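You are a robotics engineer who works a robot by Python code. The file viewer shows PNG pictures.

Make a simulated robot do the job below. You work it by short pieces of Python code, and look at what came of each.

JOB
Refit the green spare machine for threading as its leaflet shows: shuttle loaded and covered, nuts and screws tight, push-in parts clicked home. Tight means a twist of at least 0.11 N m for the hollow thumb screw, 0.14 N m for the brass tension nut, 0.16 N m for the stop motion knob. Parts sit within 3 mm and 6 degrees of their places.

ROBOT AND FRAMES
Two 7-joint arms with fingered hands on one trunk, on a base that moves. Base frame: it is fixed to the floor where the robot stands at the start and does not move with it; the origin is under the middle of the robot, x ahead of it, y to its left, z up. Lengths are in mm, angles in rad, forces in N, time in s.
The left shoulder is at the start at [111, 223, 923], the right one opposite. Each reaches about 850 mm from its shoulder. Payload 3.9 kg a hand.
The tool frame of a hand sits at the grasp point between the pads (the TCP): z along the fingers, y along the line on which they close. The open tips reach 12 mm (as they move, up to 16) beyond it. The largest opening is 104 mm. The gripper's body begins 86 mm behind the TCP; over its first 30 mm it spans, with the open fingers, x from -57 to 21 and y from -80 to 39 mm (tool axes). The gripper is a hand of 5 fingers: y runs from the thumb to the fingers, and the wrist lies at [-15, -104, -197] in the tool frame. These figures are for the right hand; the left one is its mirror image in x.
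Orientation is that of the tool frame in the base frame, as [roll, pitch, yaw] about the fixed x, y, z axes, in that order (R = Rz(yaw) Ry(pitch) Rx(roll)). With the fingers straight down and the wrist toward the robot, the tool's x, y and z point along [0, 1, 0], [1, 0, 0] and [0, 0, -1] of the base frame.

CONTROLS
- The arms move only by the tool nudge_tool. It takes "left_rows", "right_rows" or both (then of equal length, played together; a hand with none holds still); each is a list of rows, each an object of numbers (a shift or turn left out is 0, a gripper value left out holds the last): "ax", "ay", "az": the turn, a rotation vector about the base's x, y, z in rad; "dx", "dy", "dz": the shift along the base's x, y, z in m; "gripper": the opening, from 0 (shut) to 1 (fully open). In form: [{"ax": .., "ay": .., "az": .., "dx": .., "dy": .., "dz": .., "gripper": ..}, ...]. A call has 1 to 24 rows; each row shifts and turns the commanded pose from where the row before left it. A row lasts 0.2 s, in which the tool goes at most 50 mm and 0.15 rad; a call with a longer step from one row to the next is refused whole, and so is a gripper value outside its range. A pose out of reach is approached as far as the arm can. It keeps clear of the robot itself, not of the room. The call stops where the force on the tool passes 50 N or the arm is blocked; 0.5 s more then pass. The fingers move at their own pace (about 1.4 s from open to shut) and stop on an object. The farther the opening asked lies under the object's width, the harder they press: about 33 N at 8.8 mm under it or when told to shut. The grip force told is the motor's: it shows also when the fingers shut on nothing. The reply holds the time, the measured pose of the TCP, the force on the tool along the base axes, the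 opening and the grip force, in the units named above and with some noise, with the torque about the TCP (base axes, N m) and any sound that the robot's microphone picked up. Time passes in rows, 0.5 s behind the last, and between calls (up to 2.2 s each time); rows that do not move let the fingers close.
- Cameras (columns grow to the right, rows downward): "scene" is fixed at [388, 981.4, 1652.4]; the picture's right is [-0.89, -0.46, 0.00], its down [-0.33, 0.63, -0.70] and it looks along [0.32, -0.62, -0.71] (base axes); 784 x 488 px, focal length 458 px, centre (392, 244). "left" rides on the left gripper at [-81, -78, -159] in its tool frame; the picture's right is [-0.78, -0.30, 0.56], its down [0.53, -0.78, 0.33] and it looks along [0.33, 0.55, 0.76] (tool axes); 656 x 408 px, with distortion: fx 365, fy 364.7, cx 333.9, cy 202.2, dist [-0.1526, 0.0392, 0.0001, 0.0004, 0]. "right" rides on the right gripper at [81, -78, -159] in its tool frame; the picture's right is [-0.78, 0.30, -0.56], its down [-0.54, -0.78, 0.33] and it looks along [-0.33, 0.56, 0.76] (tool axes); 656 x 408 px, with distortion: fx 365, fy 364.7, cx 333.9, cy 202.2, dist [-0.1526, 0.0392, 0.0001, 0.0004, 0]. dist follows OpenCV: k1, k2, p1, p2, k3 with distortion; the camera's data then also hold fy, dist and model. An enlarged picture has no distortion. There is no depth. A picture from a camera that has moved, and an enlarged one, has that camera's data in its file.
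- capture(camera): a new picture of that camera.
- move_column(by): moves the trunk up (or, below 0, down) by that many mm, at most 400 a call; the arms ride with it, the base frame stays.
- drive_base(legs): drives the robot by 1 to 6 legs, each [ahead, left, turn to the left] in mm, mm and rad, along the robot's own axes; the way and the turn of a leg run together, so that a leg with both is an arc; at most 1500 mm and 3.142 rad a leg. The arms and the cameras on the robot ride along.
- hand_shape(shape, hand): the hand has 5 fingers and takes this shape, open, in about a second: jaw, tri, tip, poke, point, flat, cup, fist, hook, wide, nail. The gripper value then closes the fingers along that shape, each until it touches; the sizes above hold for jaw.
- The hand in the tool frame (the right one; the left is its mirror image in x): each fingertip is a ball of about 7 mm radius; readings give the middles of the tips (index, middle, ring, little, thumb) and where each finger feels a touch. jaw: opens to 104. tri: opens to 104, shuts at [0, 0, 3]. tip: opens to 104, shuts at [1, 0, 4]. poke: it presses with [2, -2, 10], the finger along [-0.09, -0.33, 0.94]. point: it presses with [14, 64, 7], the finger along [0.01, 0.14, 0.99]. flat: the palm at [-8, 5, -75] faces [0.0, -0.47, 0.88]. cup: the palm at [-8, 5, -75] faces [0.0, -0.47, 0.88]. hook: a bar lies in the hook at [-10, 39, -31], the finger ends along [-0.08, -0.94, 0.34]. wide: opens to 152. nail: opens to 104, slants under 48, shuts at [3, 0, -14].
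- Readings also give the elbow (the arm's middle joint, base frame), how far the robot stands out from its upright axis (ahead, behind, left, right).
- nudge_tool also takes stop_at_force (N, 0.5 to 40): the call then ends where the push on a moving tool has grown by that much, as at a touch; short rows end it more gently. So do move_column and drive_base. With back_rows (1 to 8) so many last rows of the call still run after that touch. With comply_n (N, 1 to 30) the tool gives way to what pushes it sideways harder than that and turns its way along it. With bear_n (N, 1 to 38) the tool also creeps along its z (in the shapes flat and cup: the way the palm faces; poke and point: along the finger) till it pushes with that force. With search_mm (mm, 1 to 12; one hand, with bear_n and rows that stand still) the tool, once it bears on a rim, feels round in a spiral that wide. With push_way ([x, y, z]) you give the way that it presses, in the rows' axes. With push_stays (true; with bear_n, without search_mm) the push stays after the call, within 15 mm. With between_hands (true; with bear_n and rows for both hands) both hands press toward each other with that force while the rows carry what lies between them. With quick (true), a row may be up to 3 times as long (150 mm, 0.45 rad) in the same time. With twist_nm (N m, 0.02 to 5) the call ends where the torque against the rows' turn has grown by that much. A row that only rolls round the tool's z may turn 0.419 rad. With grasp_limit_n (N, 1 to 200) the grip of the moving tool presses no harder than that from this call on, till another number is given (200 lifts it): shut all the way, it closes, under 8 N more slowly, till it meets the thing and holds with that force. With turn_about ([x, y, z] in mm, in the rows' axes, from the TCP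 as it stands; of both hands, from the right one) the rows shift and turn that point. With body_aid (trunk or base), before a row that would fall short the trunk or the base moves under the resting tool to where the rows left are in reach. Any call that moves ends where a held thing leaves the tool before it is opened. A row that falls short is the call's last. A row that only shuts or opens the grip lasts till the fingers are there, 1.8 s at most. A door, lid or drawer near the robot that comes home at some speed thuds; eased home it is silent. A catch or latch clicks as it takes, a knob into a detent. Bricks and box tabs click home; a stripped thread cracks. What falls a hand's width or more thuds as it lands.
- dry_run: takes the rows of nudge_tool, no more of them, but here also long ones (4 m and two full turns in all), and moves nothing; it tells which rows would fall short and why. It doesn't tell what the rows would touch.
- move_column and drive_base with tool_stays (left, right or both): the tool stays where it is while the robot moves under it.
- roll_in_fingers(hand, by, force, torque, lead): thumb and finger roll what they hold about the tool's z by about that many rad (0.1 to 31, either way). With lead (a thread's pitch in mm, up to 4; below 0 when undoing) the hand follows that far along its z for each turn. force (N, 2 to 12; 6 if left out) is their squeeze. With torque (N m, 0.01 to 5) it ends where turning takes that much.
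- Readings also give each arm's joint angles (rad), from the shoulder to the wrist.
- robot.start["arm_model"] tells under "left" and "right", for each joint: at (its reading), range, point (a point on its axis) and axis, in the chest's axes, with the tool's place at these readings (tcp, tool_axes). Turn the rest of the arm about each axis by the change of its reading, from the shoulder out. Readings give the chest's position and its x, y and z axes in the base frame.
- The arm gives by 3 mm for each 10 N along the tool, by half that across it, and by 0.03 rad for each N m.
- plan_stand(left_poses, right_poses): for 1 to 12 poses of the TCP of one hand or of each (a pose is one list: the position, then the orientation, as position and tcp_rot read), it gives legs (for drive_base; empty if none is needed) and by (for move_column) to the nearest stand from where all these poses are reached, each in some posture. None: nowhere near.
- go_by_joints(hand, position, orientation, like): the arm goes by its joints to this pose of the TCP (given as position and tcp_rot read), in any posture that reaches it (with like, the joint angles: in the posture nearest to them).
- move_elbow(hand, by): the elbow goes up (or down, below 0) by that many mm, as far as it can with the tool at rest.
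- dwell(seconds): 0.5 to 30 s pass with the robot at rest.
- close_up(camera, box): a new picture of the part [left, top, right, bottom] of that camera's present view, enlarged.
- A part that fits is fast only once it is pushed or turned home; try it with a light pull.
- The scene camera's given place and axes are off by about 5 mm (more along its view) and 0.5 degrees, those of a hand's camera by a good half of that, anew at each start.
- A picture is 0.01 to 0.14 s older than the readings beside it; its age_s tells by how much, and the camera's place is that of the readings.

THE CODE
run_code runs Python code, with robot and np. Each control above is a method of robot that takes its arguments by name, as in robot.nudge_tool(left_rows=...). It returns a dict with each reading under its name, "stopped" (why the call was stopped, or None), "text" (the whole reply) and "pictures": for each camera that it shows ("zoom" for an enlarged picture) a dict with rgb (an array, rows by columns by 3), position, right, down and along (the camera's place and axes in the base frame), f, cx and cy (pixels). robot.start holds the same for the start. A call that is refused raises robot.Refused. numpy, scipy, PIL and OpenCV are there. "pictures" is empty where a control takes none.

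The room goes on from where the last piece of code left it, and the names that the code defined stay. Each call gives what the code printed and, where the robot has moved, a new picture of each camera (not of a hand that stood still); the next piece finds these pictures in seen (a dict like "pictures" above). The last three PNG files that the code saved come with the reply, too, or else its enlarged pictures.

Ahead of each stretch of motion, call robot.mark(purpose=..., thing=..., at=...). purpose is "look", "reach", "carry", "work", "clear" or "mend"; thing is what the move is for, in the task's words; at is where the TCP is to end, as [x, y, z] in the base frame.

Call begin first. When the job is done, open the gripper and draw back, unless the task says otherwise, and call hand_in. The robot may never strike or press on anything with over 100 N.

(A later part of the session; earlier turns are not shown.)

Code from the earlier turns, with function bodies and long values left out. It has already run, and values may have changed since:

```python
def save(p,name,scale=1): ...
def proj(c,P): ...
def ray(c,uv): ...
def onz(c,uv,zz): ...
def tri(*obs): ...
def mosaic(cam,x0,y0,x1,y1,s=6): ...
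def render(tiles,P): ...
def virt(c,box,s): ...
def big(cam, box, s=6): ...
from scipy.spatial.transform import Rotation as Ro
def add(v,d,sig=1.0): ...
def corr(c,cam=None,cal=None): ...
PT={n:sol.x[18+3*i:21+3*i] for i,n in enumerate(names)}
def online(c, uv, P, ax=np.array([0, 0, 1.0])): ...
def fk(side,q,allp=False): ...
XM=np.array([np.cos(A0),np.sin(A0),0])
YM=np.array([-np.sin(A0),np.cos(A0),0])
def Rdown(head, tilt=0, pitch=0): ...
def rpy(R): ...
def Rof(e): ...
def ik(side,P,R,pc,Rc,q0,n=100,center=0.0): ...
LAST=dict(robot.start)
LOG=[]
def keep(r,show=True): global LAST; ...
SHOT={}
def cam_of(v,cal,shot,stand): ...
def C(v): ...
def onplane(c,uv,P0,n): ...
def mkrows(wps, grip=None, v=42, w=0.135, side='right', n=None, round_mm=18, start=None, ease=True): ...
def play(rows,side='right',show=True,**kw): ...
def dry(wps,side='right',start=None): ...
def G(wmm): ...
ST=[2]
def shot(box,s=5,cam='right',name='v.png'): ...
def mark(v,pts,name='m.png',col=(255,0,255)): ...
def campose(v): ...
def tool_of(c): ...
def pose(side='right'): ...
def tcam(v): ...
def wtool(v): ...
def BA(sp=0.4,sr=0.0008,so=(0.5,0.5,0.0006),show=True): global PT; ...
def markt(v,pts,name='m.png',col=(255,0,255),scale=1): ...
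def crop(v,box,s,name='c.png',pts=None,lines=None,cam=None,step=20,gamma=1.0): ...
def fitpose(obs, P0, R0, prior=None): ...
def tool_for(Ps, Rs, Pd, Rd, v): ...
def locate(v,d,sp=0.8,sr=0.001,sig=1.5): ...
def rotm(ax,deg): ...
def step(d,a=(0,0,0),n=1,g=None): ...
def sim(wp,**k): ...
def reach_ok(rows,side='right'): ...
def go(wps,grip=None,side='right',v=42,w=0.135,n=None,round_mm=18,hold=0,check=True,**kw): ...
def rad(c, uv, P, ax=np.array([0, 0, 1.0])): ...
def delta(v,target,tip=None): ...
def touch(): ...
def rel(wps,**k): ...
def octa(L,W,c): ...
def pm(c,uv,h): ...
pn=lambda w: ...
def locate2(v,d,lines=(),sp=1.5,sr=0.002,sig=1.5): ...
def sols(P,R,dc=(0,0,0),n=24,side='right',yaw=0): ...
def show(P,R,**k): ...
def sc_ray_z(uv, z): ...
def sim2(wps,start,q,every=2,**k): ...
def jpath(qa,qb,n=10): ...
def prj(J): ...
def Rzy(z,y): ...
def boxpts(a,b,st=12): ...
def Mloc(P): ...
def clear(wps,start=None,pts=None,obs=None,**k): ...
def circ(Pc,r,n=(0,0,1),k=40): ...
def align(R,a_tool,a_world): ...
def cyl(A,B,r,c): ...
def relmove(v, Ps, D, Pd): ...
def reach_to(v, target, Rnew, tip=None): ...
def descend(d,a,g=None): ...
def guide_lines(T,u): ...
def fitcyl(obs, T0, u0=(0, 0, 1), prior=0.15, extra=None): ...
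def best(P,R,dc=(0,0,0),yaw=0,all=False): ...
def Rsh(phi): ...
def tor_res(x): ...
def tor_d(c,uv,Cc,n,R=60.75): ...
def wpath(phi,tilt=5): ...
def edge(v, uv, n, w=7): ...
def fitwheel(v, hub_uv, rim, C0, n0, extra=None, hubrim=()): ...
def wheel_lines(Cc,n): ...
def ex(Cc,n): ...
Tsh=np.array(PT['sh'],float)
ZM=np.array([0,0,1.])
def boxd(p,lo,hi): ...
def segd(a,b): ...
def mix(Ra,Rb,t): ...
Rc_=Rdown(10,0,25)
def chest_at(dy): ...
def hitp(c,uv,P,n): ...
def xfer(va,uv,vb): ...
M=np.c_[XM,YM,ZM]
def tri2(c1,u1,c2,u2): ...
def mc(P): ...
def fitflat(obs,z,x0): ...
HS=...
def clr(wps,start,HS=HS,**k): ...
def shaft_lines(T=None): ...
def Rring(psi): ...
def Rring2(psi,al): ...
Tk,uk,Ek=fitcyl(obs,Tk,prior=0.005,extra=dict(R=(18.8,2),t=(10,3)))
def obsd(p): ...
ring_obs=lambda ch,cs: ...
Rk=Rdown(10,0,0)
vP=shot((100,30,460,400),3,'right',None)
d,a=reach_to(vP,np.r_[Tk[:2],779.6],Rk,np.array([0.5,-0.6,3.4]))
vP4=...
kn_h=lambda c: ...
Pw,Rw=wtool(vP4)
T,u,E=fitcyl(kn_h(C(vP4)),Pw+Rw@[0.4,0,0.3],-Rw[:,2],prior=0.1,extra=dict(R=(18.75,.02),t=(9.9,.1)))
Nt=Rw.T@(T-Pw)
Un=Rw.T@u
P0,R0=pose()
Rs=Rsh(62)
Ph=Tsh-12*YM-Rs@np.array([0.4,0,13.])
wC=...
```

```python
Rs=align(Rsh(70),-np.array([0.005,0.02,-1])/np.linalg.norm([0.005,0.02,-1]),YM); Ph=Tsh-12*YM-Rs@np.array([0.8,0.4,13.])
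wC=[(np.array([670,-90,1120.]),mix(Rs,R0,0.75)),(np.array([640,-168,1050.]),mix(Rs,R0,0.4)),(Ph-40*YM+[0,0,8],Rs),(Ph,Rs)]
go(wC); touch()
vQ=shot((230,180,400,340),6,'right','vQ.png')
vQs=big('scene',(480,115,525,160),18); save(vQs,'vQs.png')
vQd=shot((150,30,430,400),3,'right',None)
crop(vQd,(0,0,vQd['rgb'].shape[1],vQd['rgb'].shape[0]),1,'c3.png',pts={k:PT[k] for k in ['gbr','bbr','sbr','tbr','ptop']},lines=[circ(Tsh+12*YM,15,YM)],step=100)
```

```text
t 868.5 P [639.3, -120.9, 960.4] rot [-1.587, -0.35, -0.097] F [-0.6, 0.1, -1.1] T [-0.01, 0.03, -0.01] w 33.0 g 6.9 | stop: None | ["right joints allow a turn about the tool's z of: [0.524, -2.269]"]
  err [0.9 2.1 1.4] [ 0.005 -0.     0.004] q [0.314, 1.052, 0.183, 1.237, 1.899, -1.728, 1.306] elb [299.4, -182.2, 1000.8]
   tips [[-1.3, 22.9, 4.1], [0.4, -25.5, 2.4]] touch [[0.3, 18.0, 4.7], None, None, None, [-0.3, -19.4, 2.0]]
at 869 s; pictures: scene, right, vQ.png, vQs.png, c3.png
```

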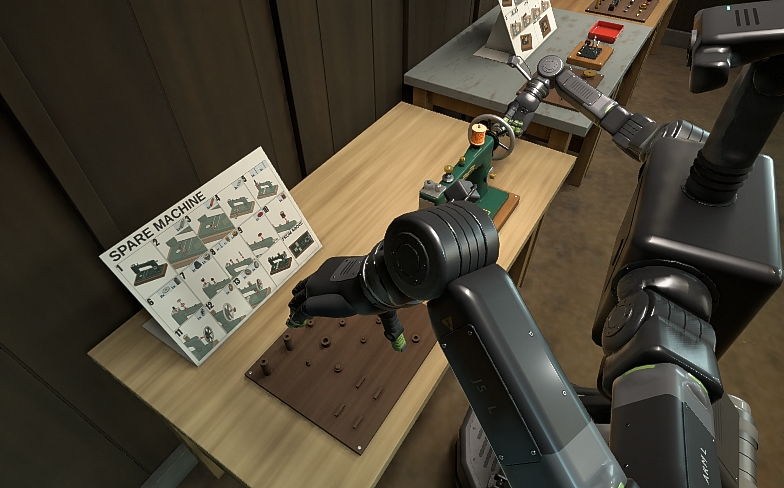

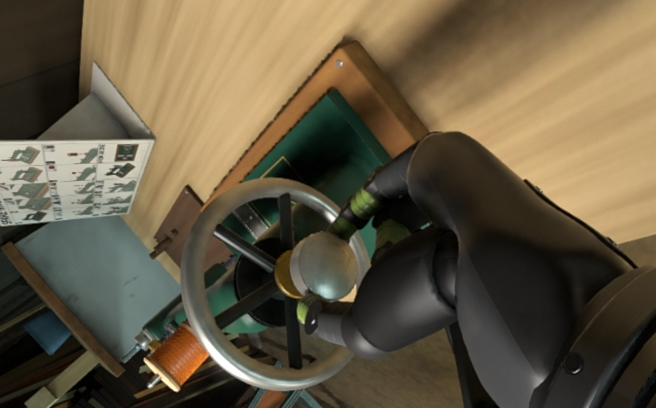

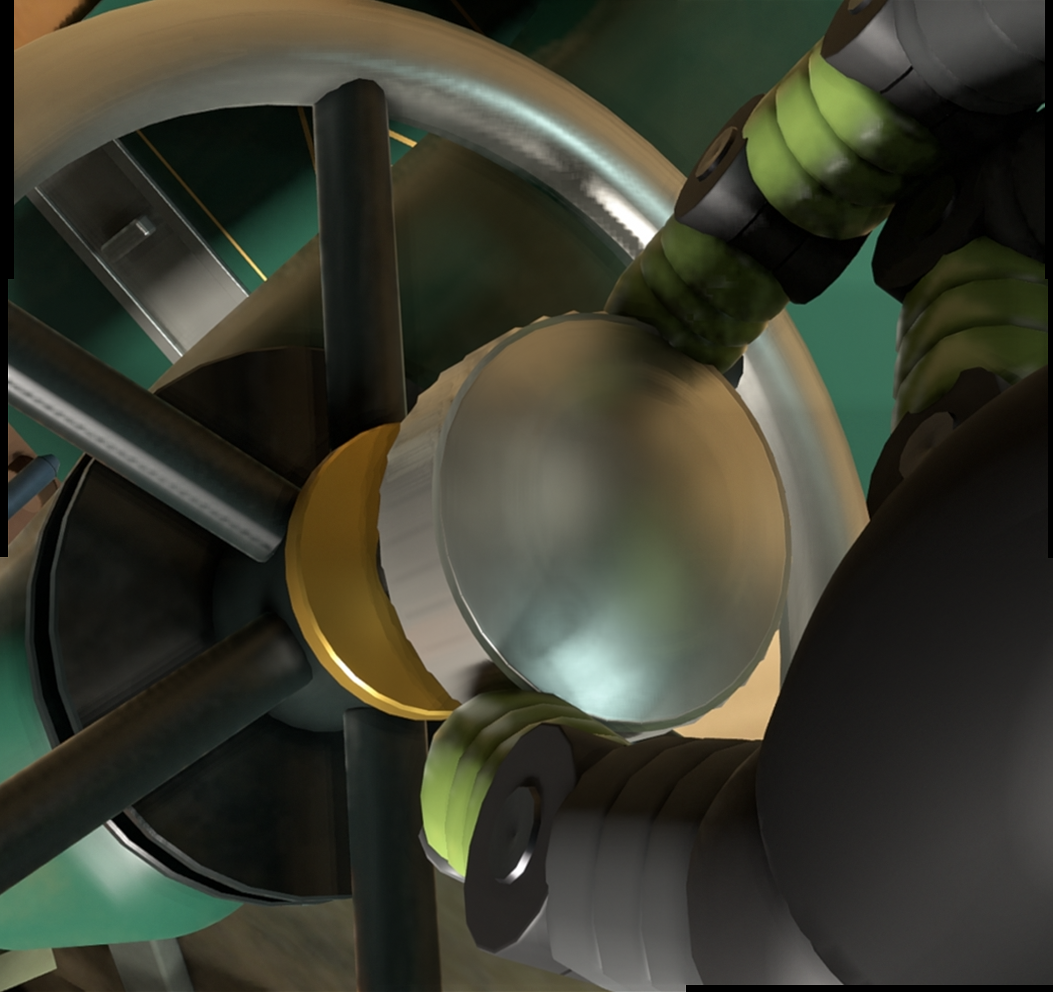

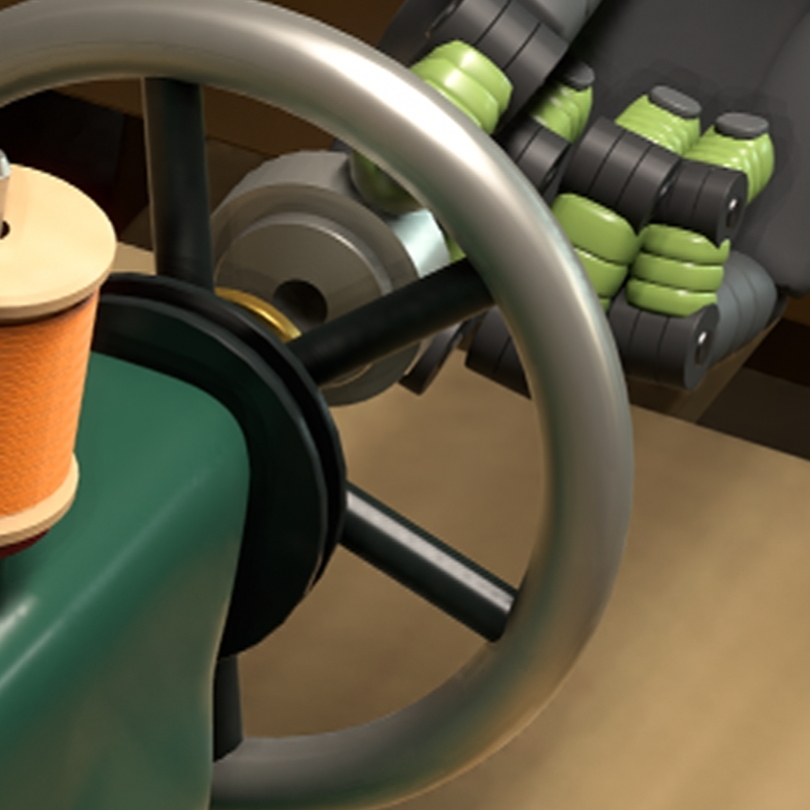

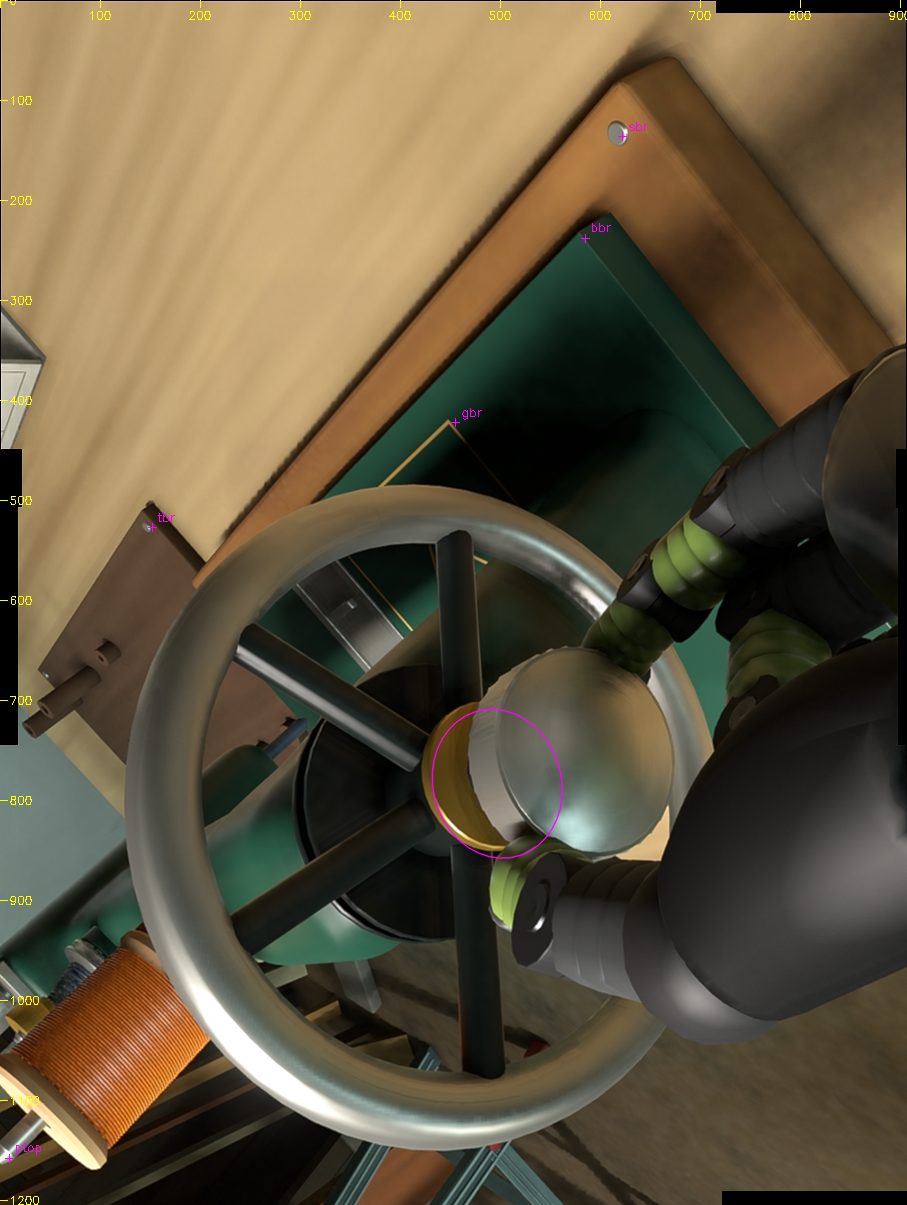

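```python
crop(vQ,(270,300,810,750),2,'c.png',gamma=0.65)
crop(vQs,(190,135,470,420),4,'c2.png',gamma=0.55)
```

```text
at 869 s; pictures: c.png, c2.png
```

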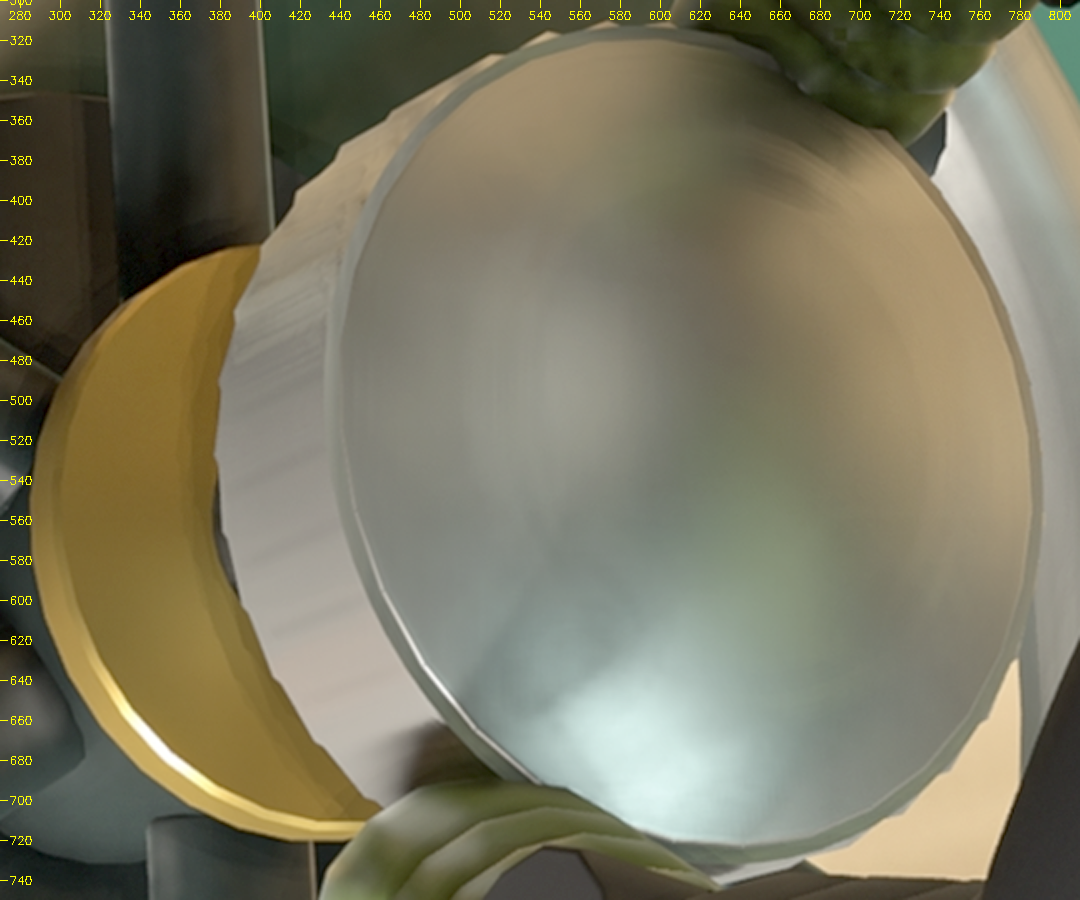

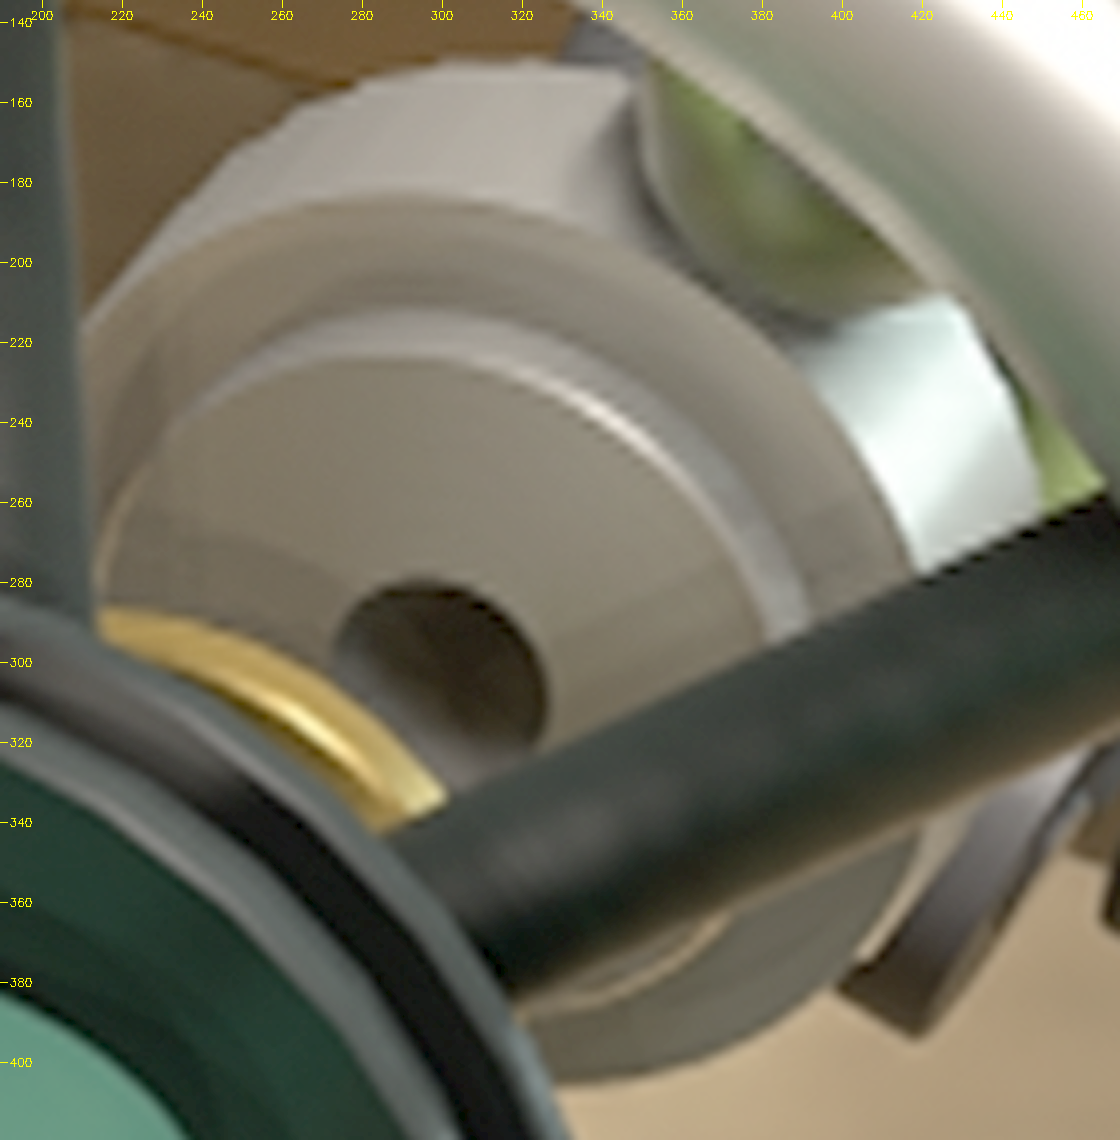

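```python
wobs=lambda c:[(c,'c',0,14.8,[(297,545),(306,490),(332,454),(365,433),(400,423),(313,620),(346,671),(395,705),(440,714)]),(c,'c',2.8,15,[(285,550),(293,610),(330,678),(385,713)])]
Wsh=Tsh+12*YM-0.4*ZM
T,u,_=fitcyl(wobs(C(vQ)),Wsh,-YM,prior=0.01); uw_=proj(C(vQ),T); print(uw_)
mk=[(k,xfer(vQd,uv,vQ)) for k,uv in [('sbr',(617.5,132)),('bbr',(579,234)),('gbr',(448,422)),('tbr',(147,526))]]
locate2(vQ,mk+[(Wsh,uw_)]*4,sp=2,sr=0.003,sig=3)
cq,cs=C(vQ),C(vQs); Pw,Rw=wtool(vQ)
kh=lambda c:[(c,'c',0,'R',[(434,490),(446,417),(483,357),(537,319),(590,312),(645,323),(730,380),(772,455),(791,550),(778,632),(745,686),(690,722),(520,685),(475,630),(444,565)]),
              (c,'c','t','R',[(378,520),(389,452),(419,395),(384,580),(408,640),(450,696)])]
ks=[(cs,'c',0,'R2',[(262,163),(310,150),(440,228),(449,260)]),
    (cs,'c','t','R2',[(212,216),(245,191),(290,183),(345,197),(390,231),(418,278),(418,348),(398,382),(365,401),(335,406)]),
    (cs,'c','hb','rb',[(213,280),(235,240),(262,226),(290,223),(330,233),(362,258),(381,293),(370,365),(345,383)]),
    (cs,'c','hb','rh',[(272,298),(280,284),(296,279),(315,287),(327,308),(323,322)])]
Tn,un,En=fitcyl(kh(cq)+ks,Pw+Rw@Nt,-YM,prior=0.1,extra=dict(R=(18.75,.3),R2=(18.75,.5),t=(9.9,.3),hb=(13,2),rb=(14,2),rh=(4.2,1)))
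print('tool',(Rw.T@(Tn-Pw)).round(2),(Rw.T@un).round(3)); Hn=Tn-En['hb']*un
print('hole rel',((Hn-Tsh)@M).round(2),'axis',(un@M).round(3))
```

```text
T [644.09 -85.63 960.42] u [-0.089 -0.996 -0.009] {} res [ 0.07  0.44  0.22 -0.11 -0.21 -0.17 -0.08  0.03  0.1  -0.19 -0.23  0.08  0.03]
[430.95746553 563.08076509]
shot [ 0.5076  1.92   -0.6528  0.0018  0.0034  0.0008] res px [-2.4  1.5  0.4 -0.2  4.8 -5.3 -0.1  0.5 -0.3  0.6 -0.3  0.6 -0.3  0.6 -0.3  0.6]
T [ 637.04 -119.35  962.3 ] u [-0.083 -0.996  0.02 ] {'R': 18.86, 'R2': 18.63, 't': 10.43, 'hb': 13.39, 'rb': 13.82, 'rh': 4.41} res [-0.06  0.05  0.    0.11 -0.11 -0.17  0.11 -0.15 -0.07  0.15  0.2   0.01 -0.07 -0.2  -0.04 -0.04 -0.01  0.12  0.07  0.02  0.07  0.23 -0.02  0.06 -0.19  0.06
  0.13  0.   -0.1  -0.12 -0.06 -0.06  0.24 -0.01 -0.24  0.07 -0.01 -0.12 -0.13  0.06  0.08 -0.09  0.08  0.06 -0.09 -0.04  0.06  0.03  0.1  -0.04]
tool [0.2  0.93 0.64] [ 0.021  0.003 -1.   ]
hole rel [-1.82 -9.37  1.27] axis [ 0.013 -1.     0.02 ]
at 869 s; pictures: none, as the robot has not moved
```

```python
D=Ro.from_rotvec(0.7*np.cross(un,-YM)).as_matrix()
d,a=relmove(vQ,Hn,D,Tsh-2.2*YM+0.5*ZM-0.15*XM); print((d@M).round(2),a.round(3))
r=play(step(d,a,n=2)+[{}]); touch()
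vQ2=shot((230,180,400,340),6,'right',None)
vQs2=big('scene',(480,115,525,160),18)
crop(vQ2,(270,300,810,750),2,'c.png',gamma=0.65)
dd=Tsh-2.2*YM-Hn
crop(vQs2,(160,150,440,435),4,'c2.png',gamma=0.55,lines=[circ(Tsh-2.2*YM-13.4*YM,18.63,YM),circ(Tsh-2.2*YM-3*YM,18.63,YM),circ(Tsh-2.2*YM,13.82,YM),circ(Tsh-2.2*YM,4.4,YM)])
```

```text
[ 1.53  7.16 -0.97] [ 0.014 -0.001 -0.009]
t 869.2 P [641.2, -113.6, 959.9] rot [-1.571, -0.347, -0.114] F [0.0, -0.3, -0.9] T [-0.02, 0.0, -0.02] w 33.0 g 7.4 | stop: None | ["right joints allow a turn about the tool's z of: [0.524, -2.443]"]
   tips [[-1.3, 22.9, 4.1], [0.4, -25.5, 2.4]] touch [[0.3, 18.2, 4.1], None, None, None, [-1.1, -19.2, 3.7]]
at 869 s; pictures: scene, right, c.png, c2.png
```

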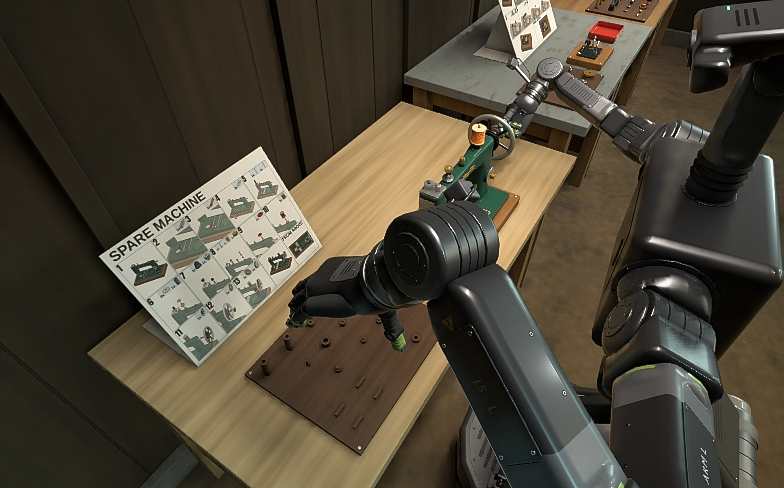

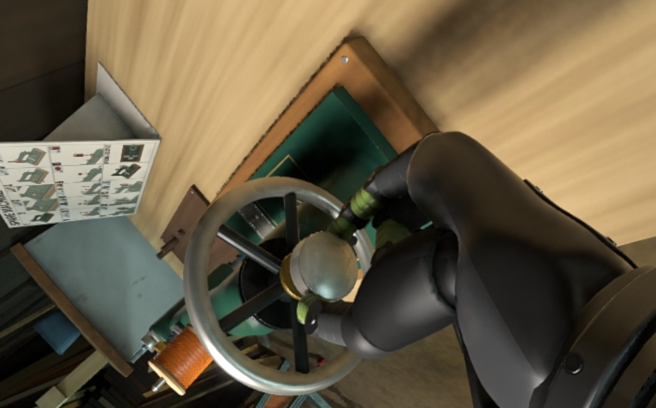

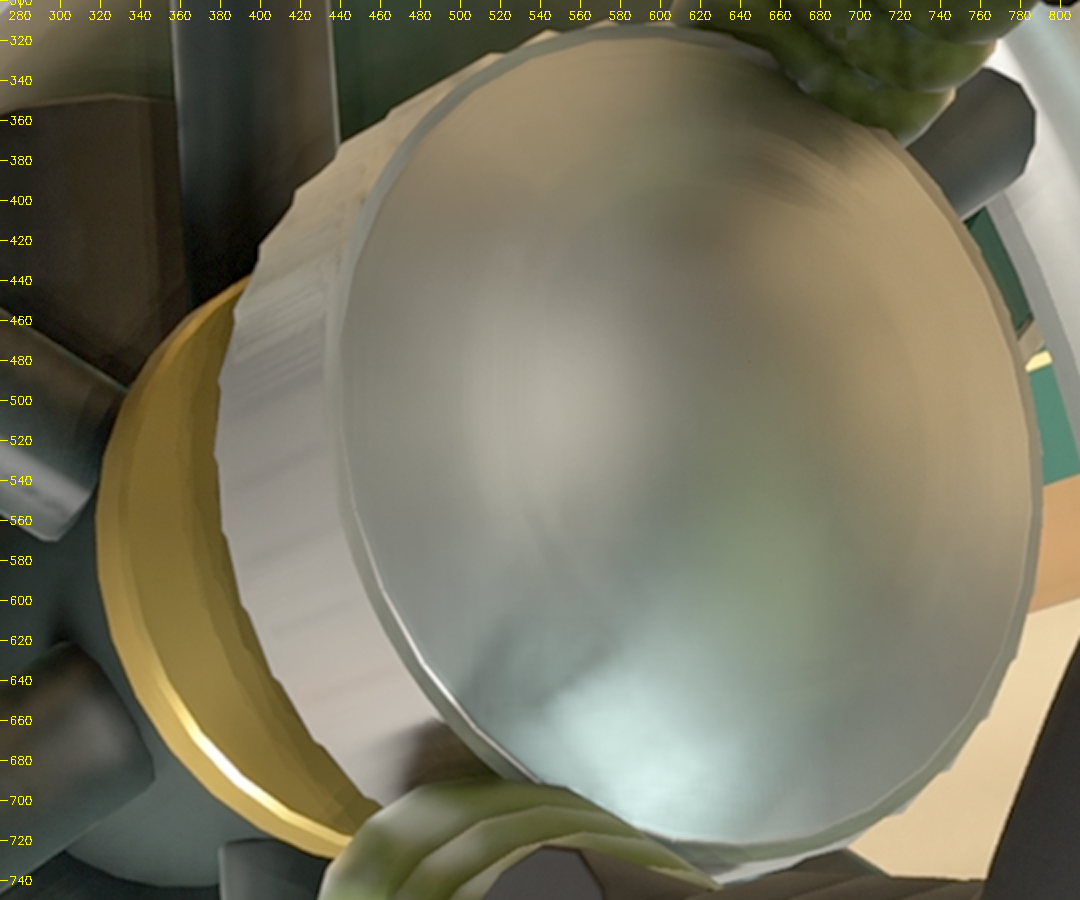

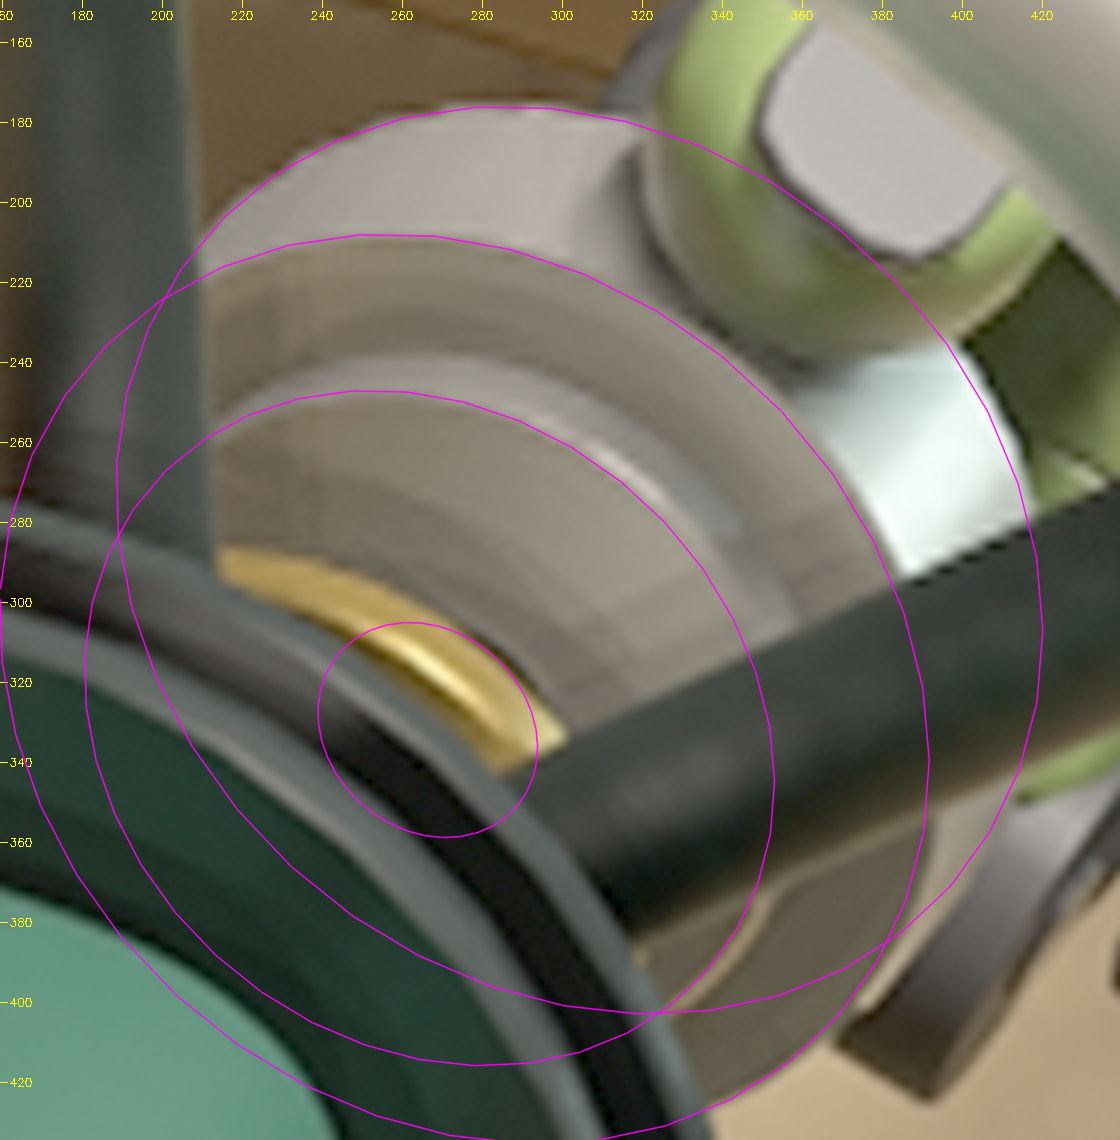

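```python
SHOT[vQ2['shot']]=SHOT[vQ['shot']]
w2=[(C(vQ2),'c',0,14.8,[(330,555),(338,505),(360,467),(392,440),(346,630),(378,682),(425,718)]),(C(vQ2),'c',2.8,15,[(318,562),(326,620),(362,686),(415,723)])]
T,u,_=fitcyl(w2,Wsh,-YM,prior=0.005); uw2=proj(C(vQ2),T); print(uw2, proj(C(vQ2),Wsh))
locate2(vQ2,[(Wsh,uw2)]*3,sp=2,sr=0.001)
cq2=C(vQ2)
X,res=tri2(cq2,proj(cq,Hn),C(vQs2),proj(C(vQs2),Tsh-2.2*YM)+[2.5,0.5]); print(((X-Tsh)@M).round(2),res)
```

```text
T [642.47 -90.16 962.29] u [-0.096 -0.995  0.   ] {} res [ 0.12  0.24  0.09 -0.13 -0.07  0.06  0.2  -0.18 -0.16 -0.02 -0.11]
[470.80973022 570.31531365] [463.05070633 574.52175784]
shot [ 0.4217  1.9299 -0.3502 -0.0001  0.     -0.    ] res px [0. 0. 0. 0. 0. 0.]
[-0.27 -2.38 -0.07] [array([0.5, 0.4]), array([-0.4, -0.1])]
at 869 s; pictures: none, as the robot has not moved
```

```python
P0,R0=pose()
robot.mark(purpose='work',thing='stop motion knob',at=[float(x) for x in P0+14.4*YM])
r=play(step(0.2*XM+0.2*ZM+1.5*YM)+step(13.5*YM,n=9),stop_at_force=2.5); touch()
print(((pose()[0]-P0)@M).round(1))
vQ3=shot((230,180,400,340),6,'right',None)
vQs3=big('scene',(480,115,525,160),18)
crop(vQ3,(270,300,810,750),2,'c.png',gamma=0.65)
def knob_lines(y): return [circ(Tsh+(y-13.4)*YM,18.63,YM),circ(Tsh+(y-3)*YM,18.63,YM)]
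crop(vQs3,(160,150,440,435),4,'c2.png',gamma=0.55,lines=knob_lines(0)[:1]+knob_lines(6)[:1]+knob_lines(12)[:1])
```

```text
t 871.2 P [641.5, -104.2, 960.2] rot [-1.569, -0.348, -0.118] F [-0.1, 0.6, -1.7] T [0.0, 0.01, 0.02] w 33.3 g 6.7 | stop: stopped in row 8 (right hand): the force on the tool changed by as much as was asked; the commanded pose now lies on the row's line, as far along as the tool got | ["right joints allow a turn about the tool's z of: [0.698, -2.443]", "stopped in row 8 (right hand): the force on the tool changed by as much as was asked; the commanded pose now lies on the row's line, as far along as the tool got"]
   tips [[-1.3, 22.9, 4.1], [-0.2, -23.8, 2.6]] touch [[-0.3, 18.1, 3.1], None, None, None, [-1.2, -18.8, 3.1]]
[0.2 9.5 0.3]
at 871 s; pictures: scene, right, c.png, c2.png
```

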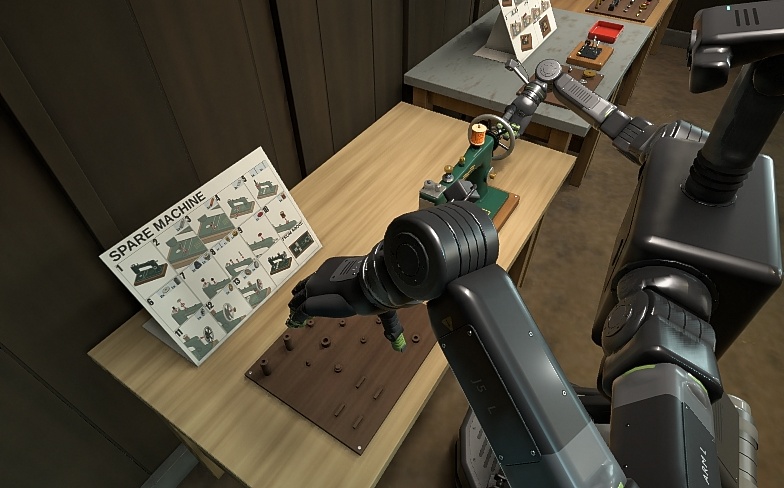

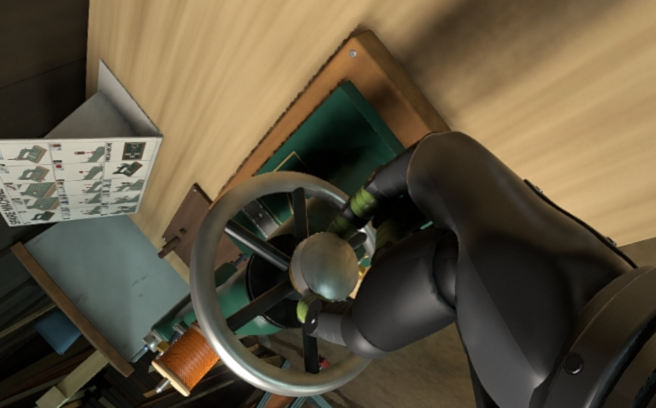

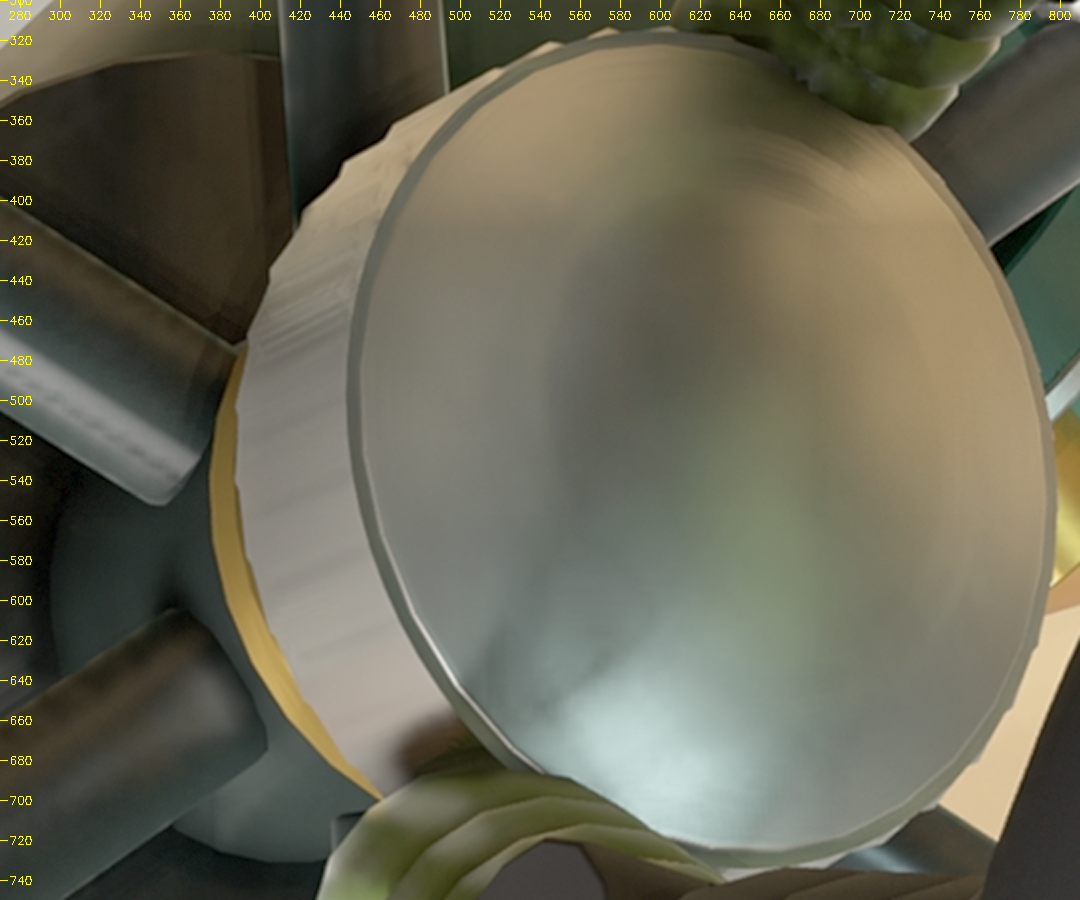

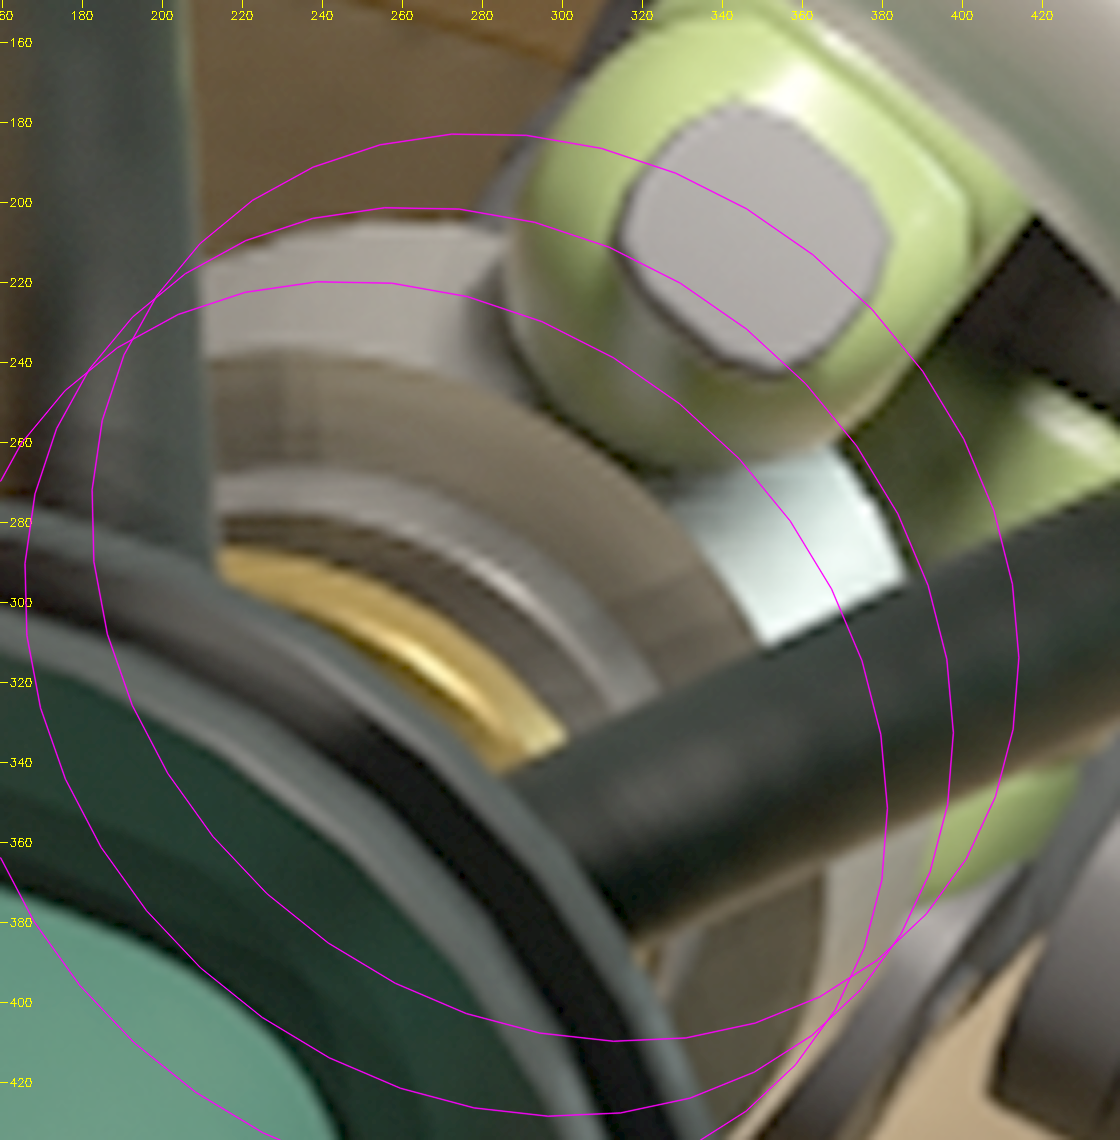

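```python
for i,l in enumerate(LOG):
    if 'roll' in l.get('text',''):
        p=LOG[i-1]
        print('before',p.get('clock'),p.get('right_position'),p.get('right_wrist_force'),p.get('right_grip_width'),p.get('right_gripper_force'))
        print(l.get('clock'),l.get('right_position'),l.get('right_wrist_force'),[x for x in l['text'].split('\n') if not x.startswith(('left_','right_','clock','trunk','robot x','stands','chest'))])
```

```text
before 385.8 [684.9, 241.5, 1022.1] [0.7, 0.2, -0.2] 27.5 0.1
406.6 [684.6, 240.9, 1020.5] [0.1, -0.2, -0.7] ['fingers rolled: 6.283', 'strokes: 9']
before 406.6 [684.6, 240.9, 1020.5] [0.1, -0.2, -0.7] 26.0 0.2
471.3 [685.6, 241.0, 1017.3] [0.0, -0.2, 0.2] ['fingers rolled: 17.139', 'strokes: 26', 'stopped: the twist at the wrist rose to the torque asked for']
before 472.0 [685.5, 241.0, 1019.9] [0.4, 0.2, -0.4] 33.0 0.1
490.0 [684.5, 239.8, 1020.3] [0.2, 0.0, 0.5] ['fingers rolled: 1.134', 'strokes: 2', 'stopped: the twist at the wrist rose to the torque asked for']
before 559.3 [668.7, 170.3, 1022.8] [-0.1, 1.0, 2.7] 13.7 3.3
581.7 [667.5, 170.3, 1019.4] [0.1, 0.6, -0.4] ['fingers rolled: 7.051', 'strokes: 11']
before 581.7 [667.5, 170.3, 1019.4] [0.1, 0.6, -0.4] 20.2 0.0
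669.2 [669.3, 171.5, 1017.8] [-0.6, -0.2, 0.6] ['fingers rolled: 14.783', 'strokes: 20', 'stopped: the twist at the wrist rose to the torque asked for']
at 871 s; pictures: none, as the robot has not moved
```

```python
r=play(step(1.6*YM-0.3*ZM,n=2)+[{}]); touch()
r=keep(robot.roll_in_fingers(hand='right',by=6.28,force=6,torque=0.22,lead=1.25)); touch()
vQ4=shot((230,180,400,340),6,'right',None)
vQs4=big('scene',(480,115,525,160),18)
crop(vQ4,(270,240,860,800),2,'c.png',gamma=0.65)
crop(vQs4,(160,150,440,435),4,'c2.png',gamma=0.55,lines=knob_lines(7)[:1]+knob_lines(12)[:1])
```

```text
t 872.1 P [641.5, -104.2, 960.3] rot [-1.569, -0.346, -0.117] F [0.8, -0.7, -1.4] T [0.03, 0.06, 0.01] w 31.9 g 6.8 | stop: None | ["right joints allow a turn about the tool's z of: [0.698, -2.443]"]
   tips [[0.2, 23.1, 4.0], [-1.2, -24.6, 3.2]] touch [[0.3, 18.3, 4.2], None, None, None, [-2.2, -19.2, 2.9]]
t 894.5 P [642.3, -102.0, 959.8] rot [-1.569, -0.348, -0.118] F [0.5, 0.3, -0.5] T [0.03, 0.03, 0.0] w 32.4 g 0.0 | stop: None | ['fingers rolled: 6.318', 'strokes: 11']
   tips [[9.1, 25.0, 4.0], [-10.3, -25.6, 4.9]] touch None
at 895 s; pictures: scene, right, c.png, c2.png
```

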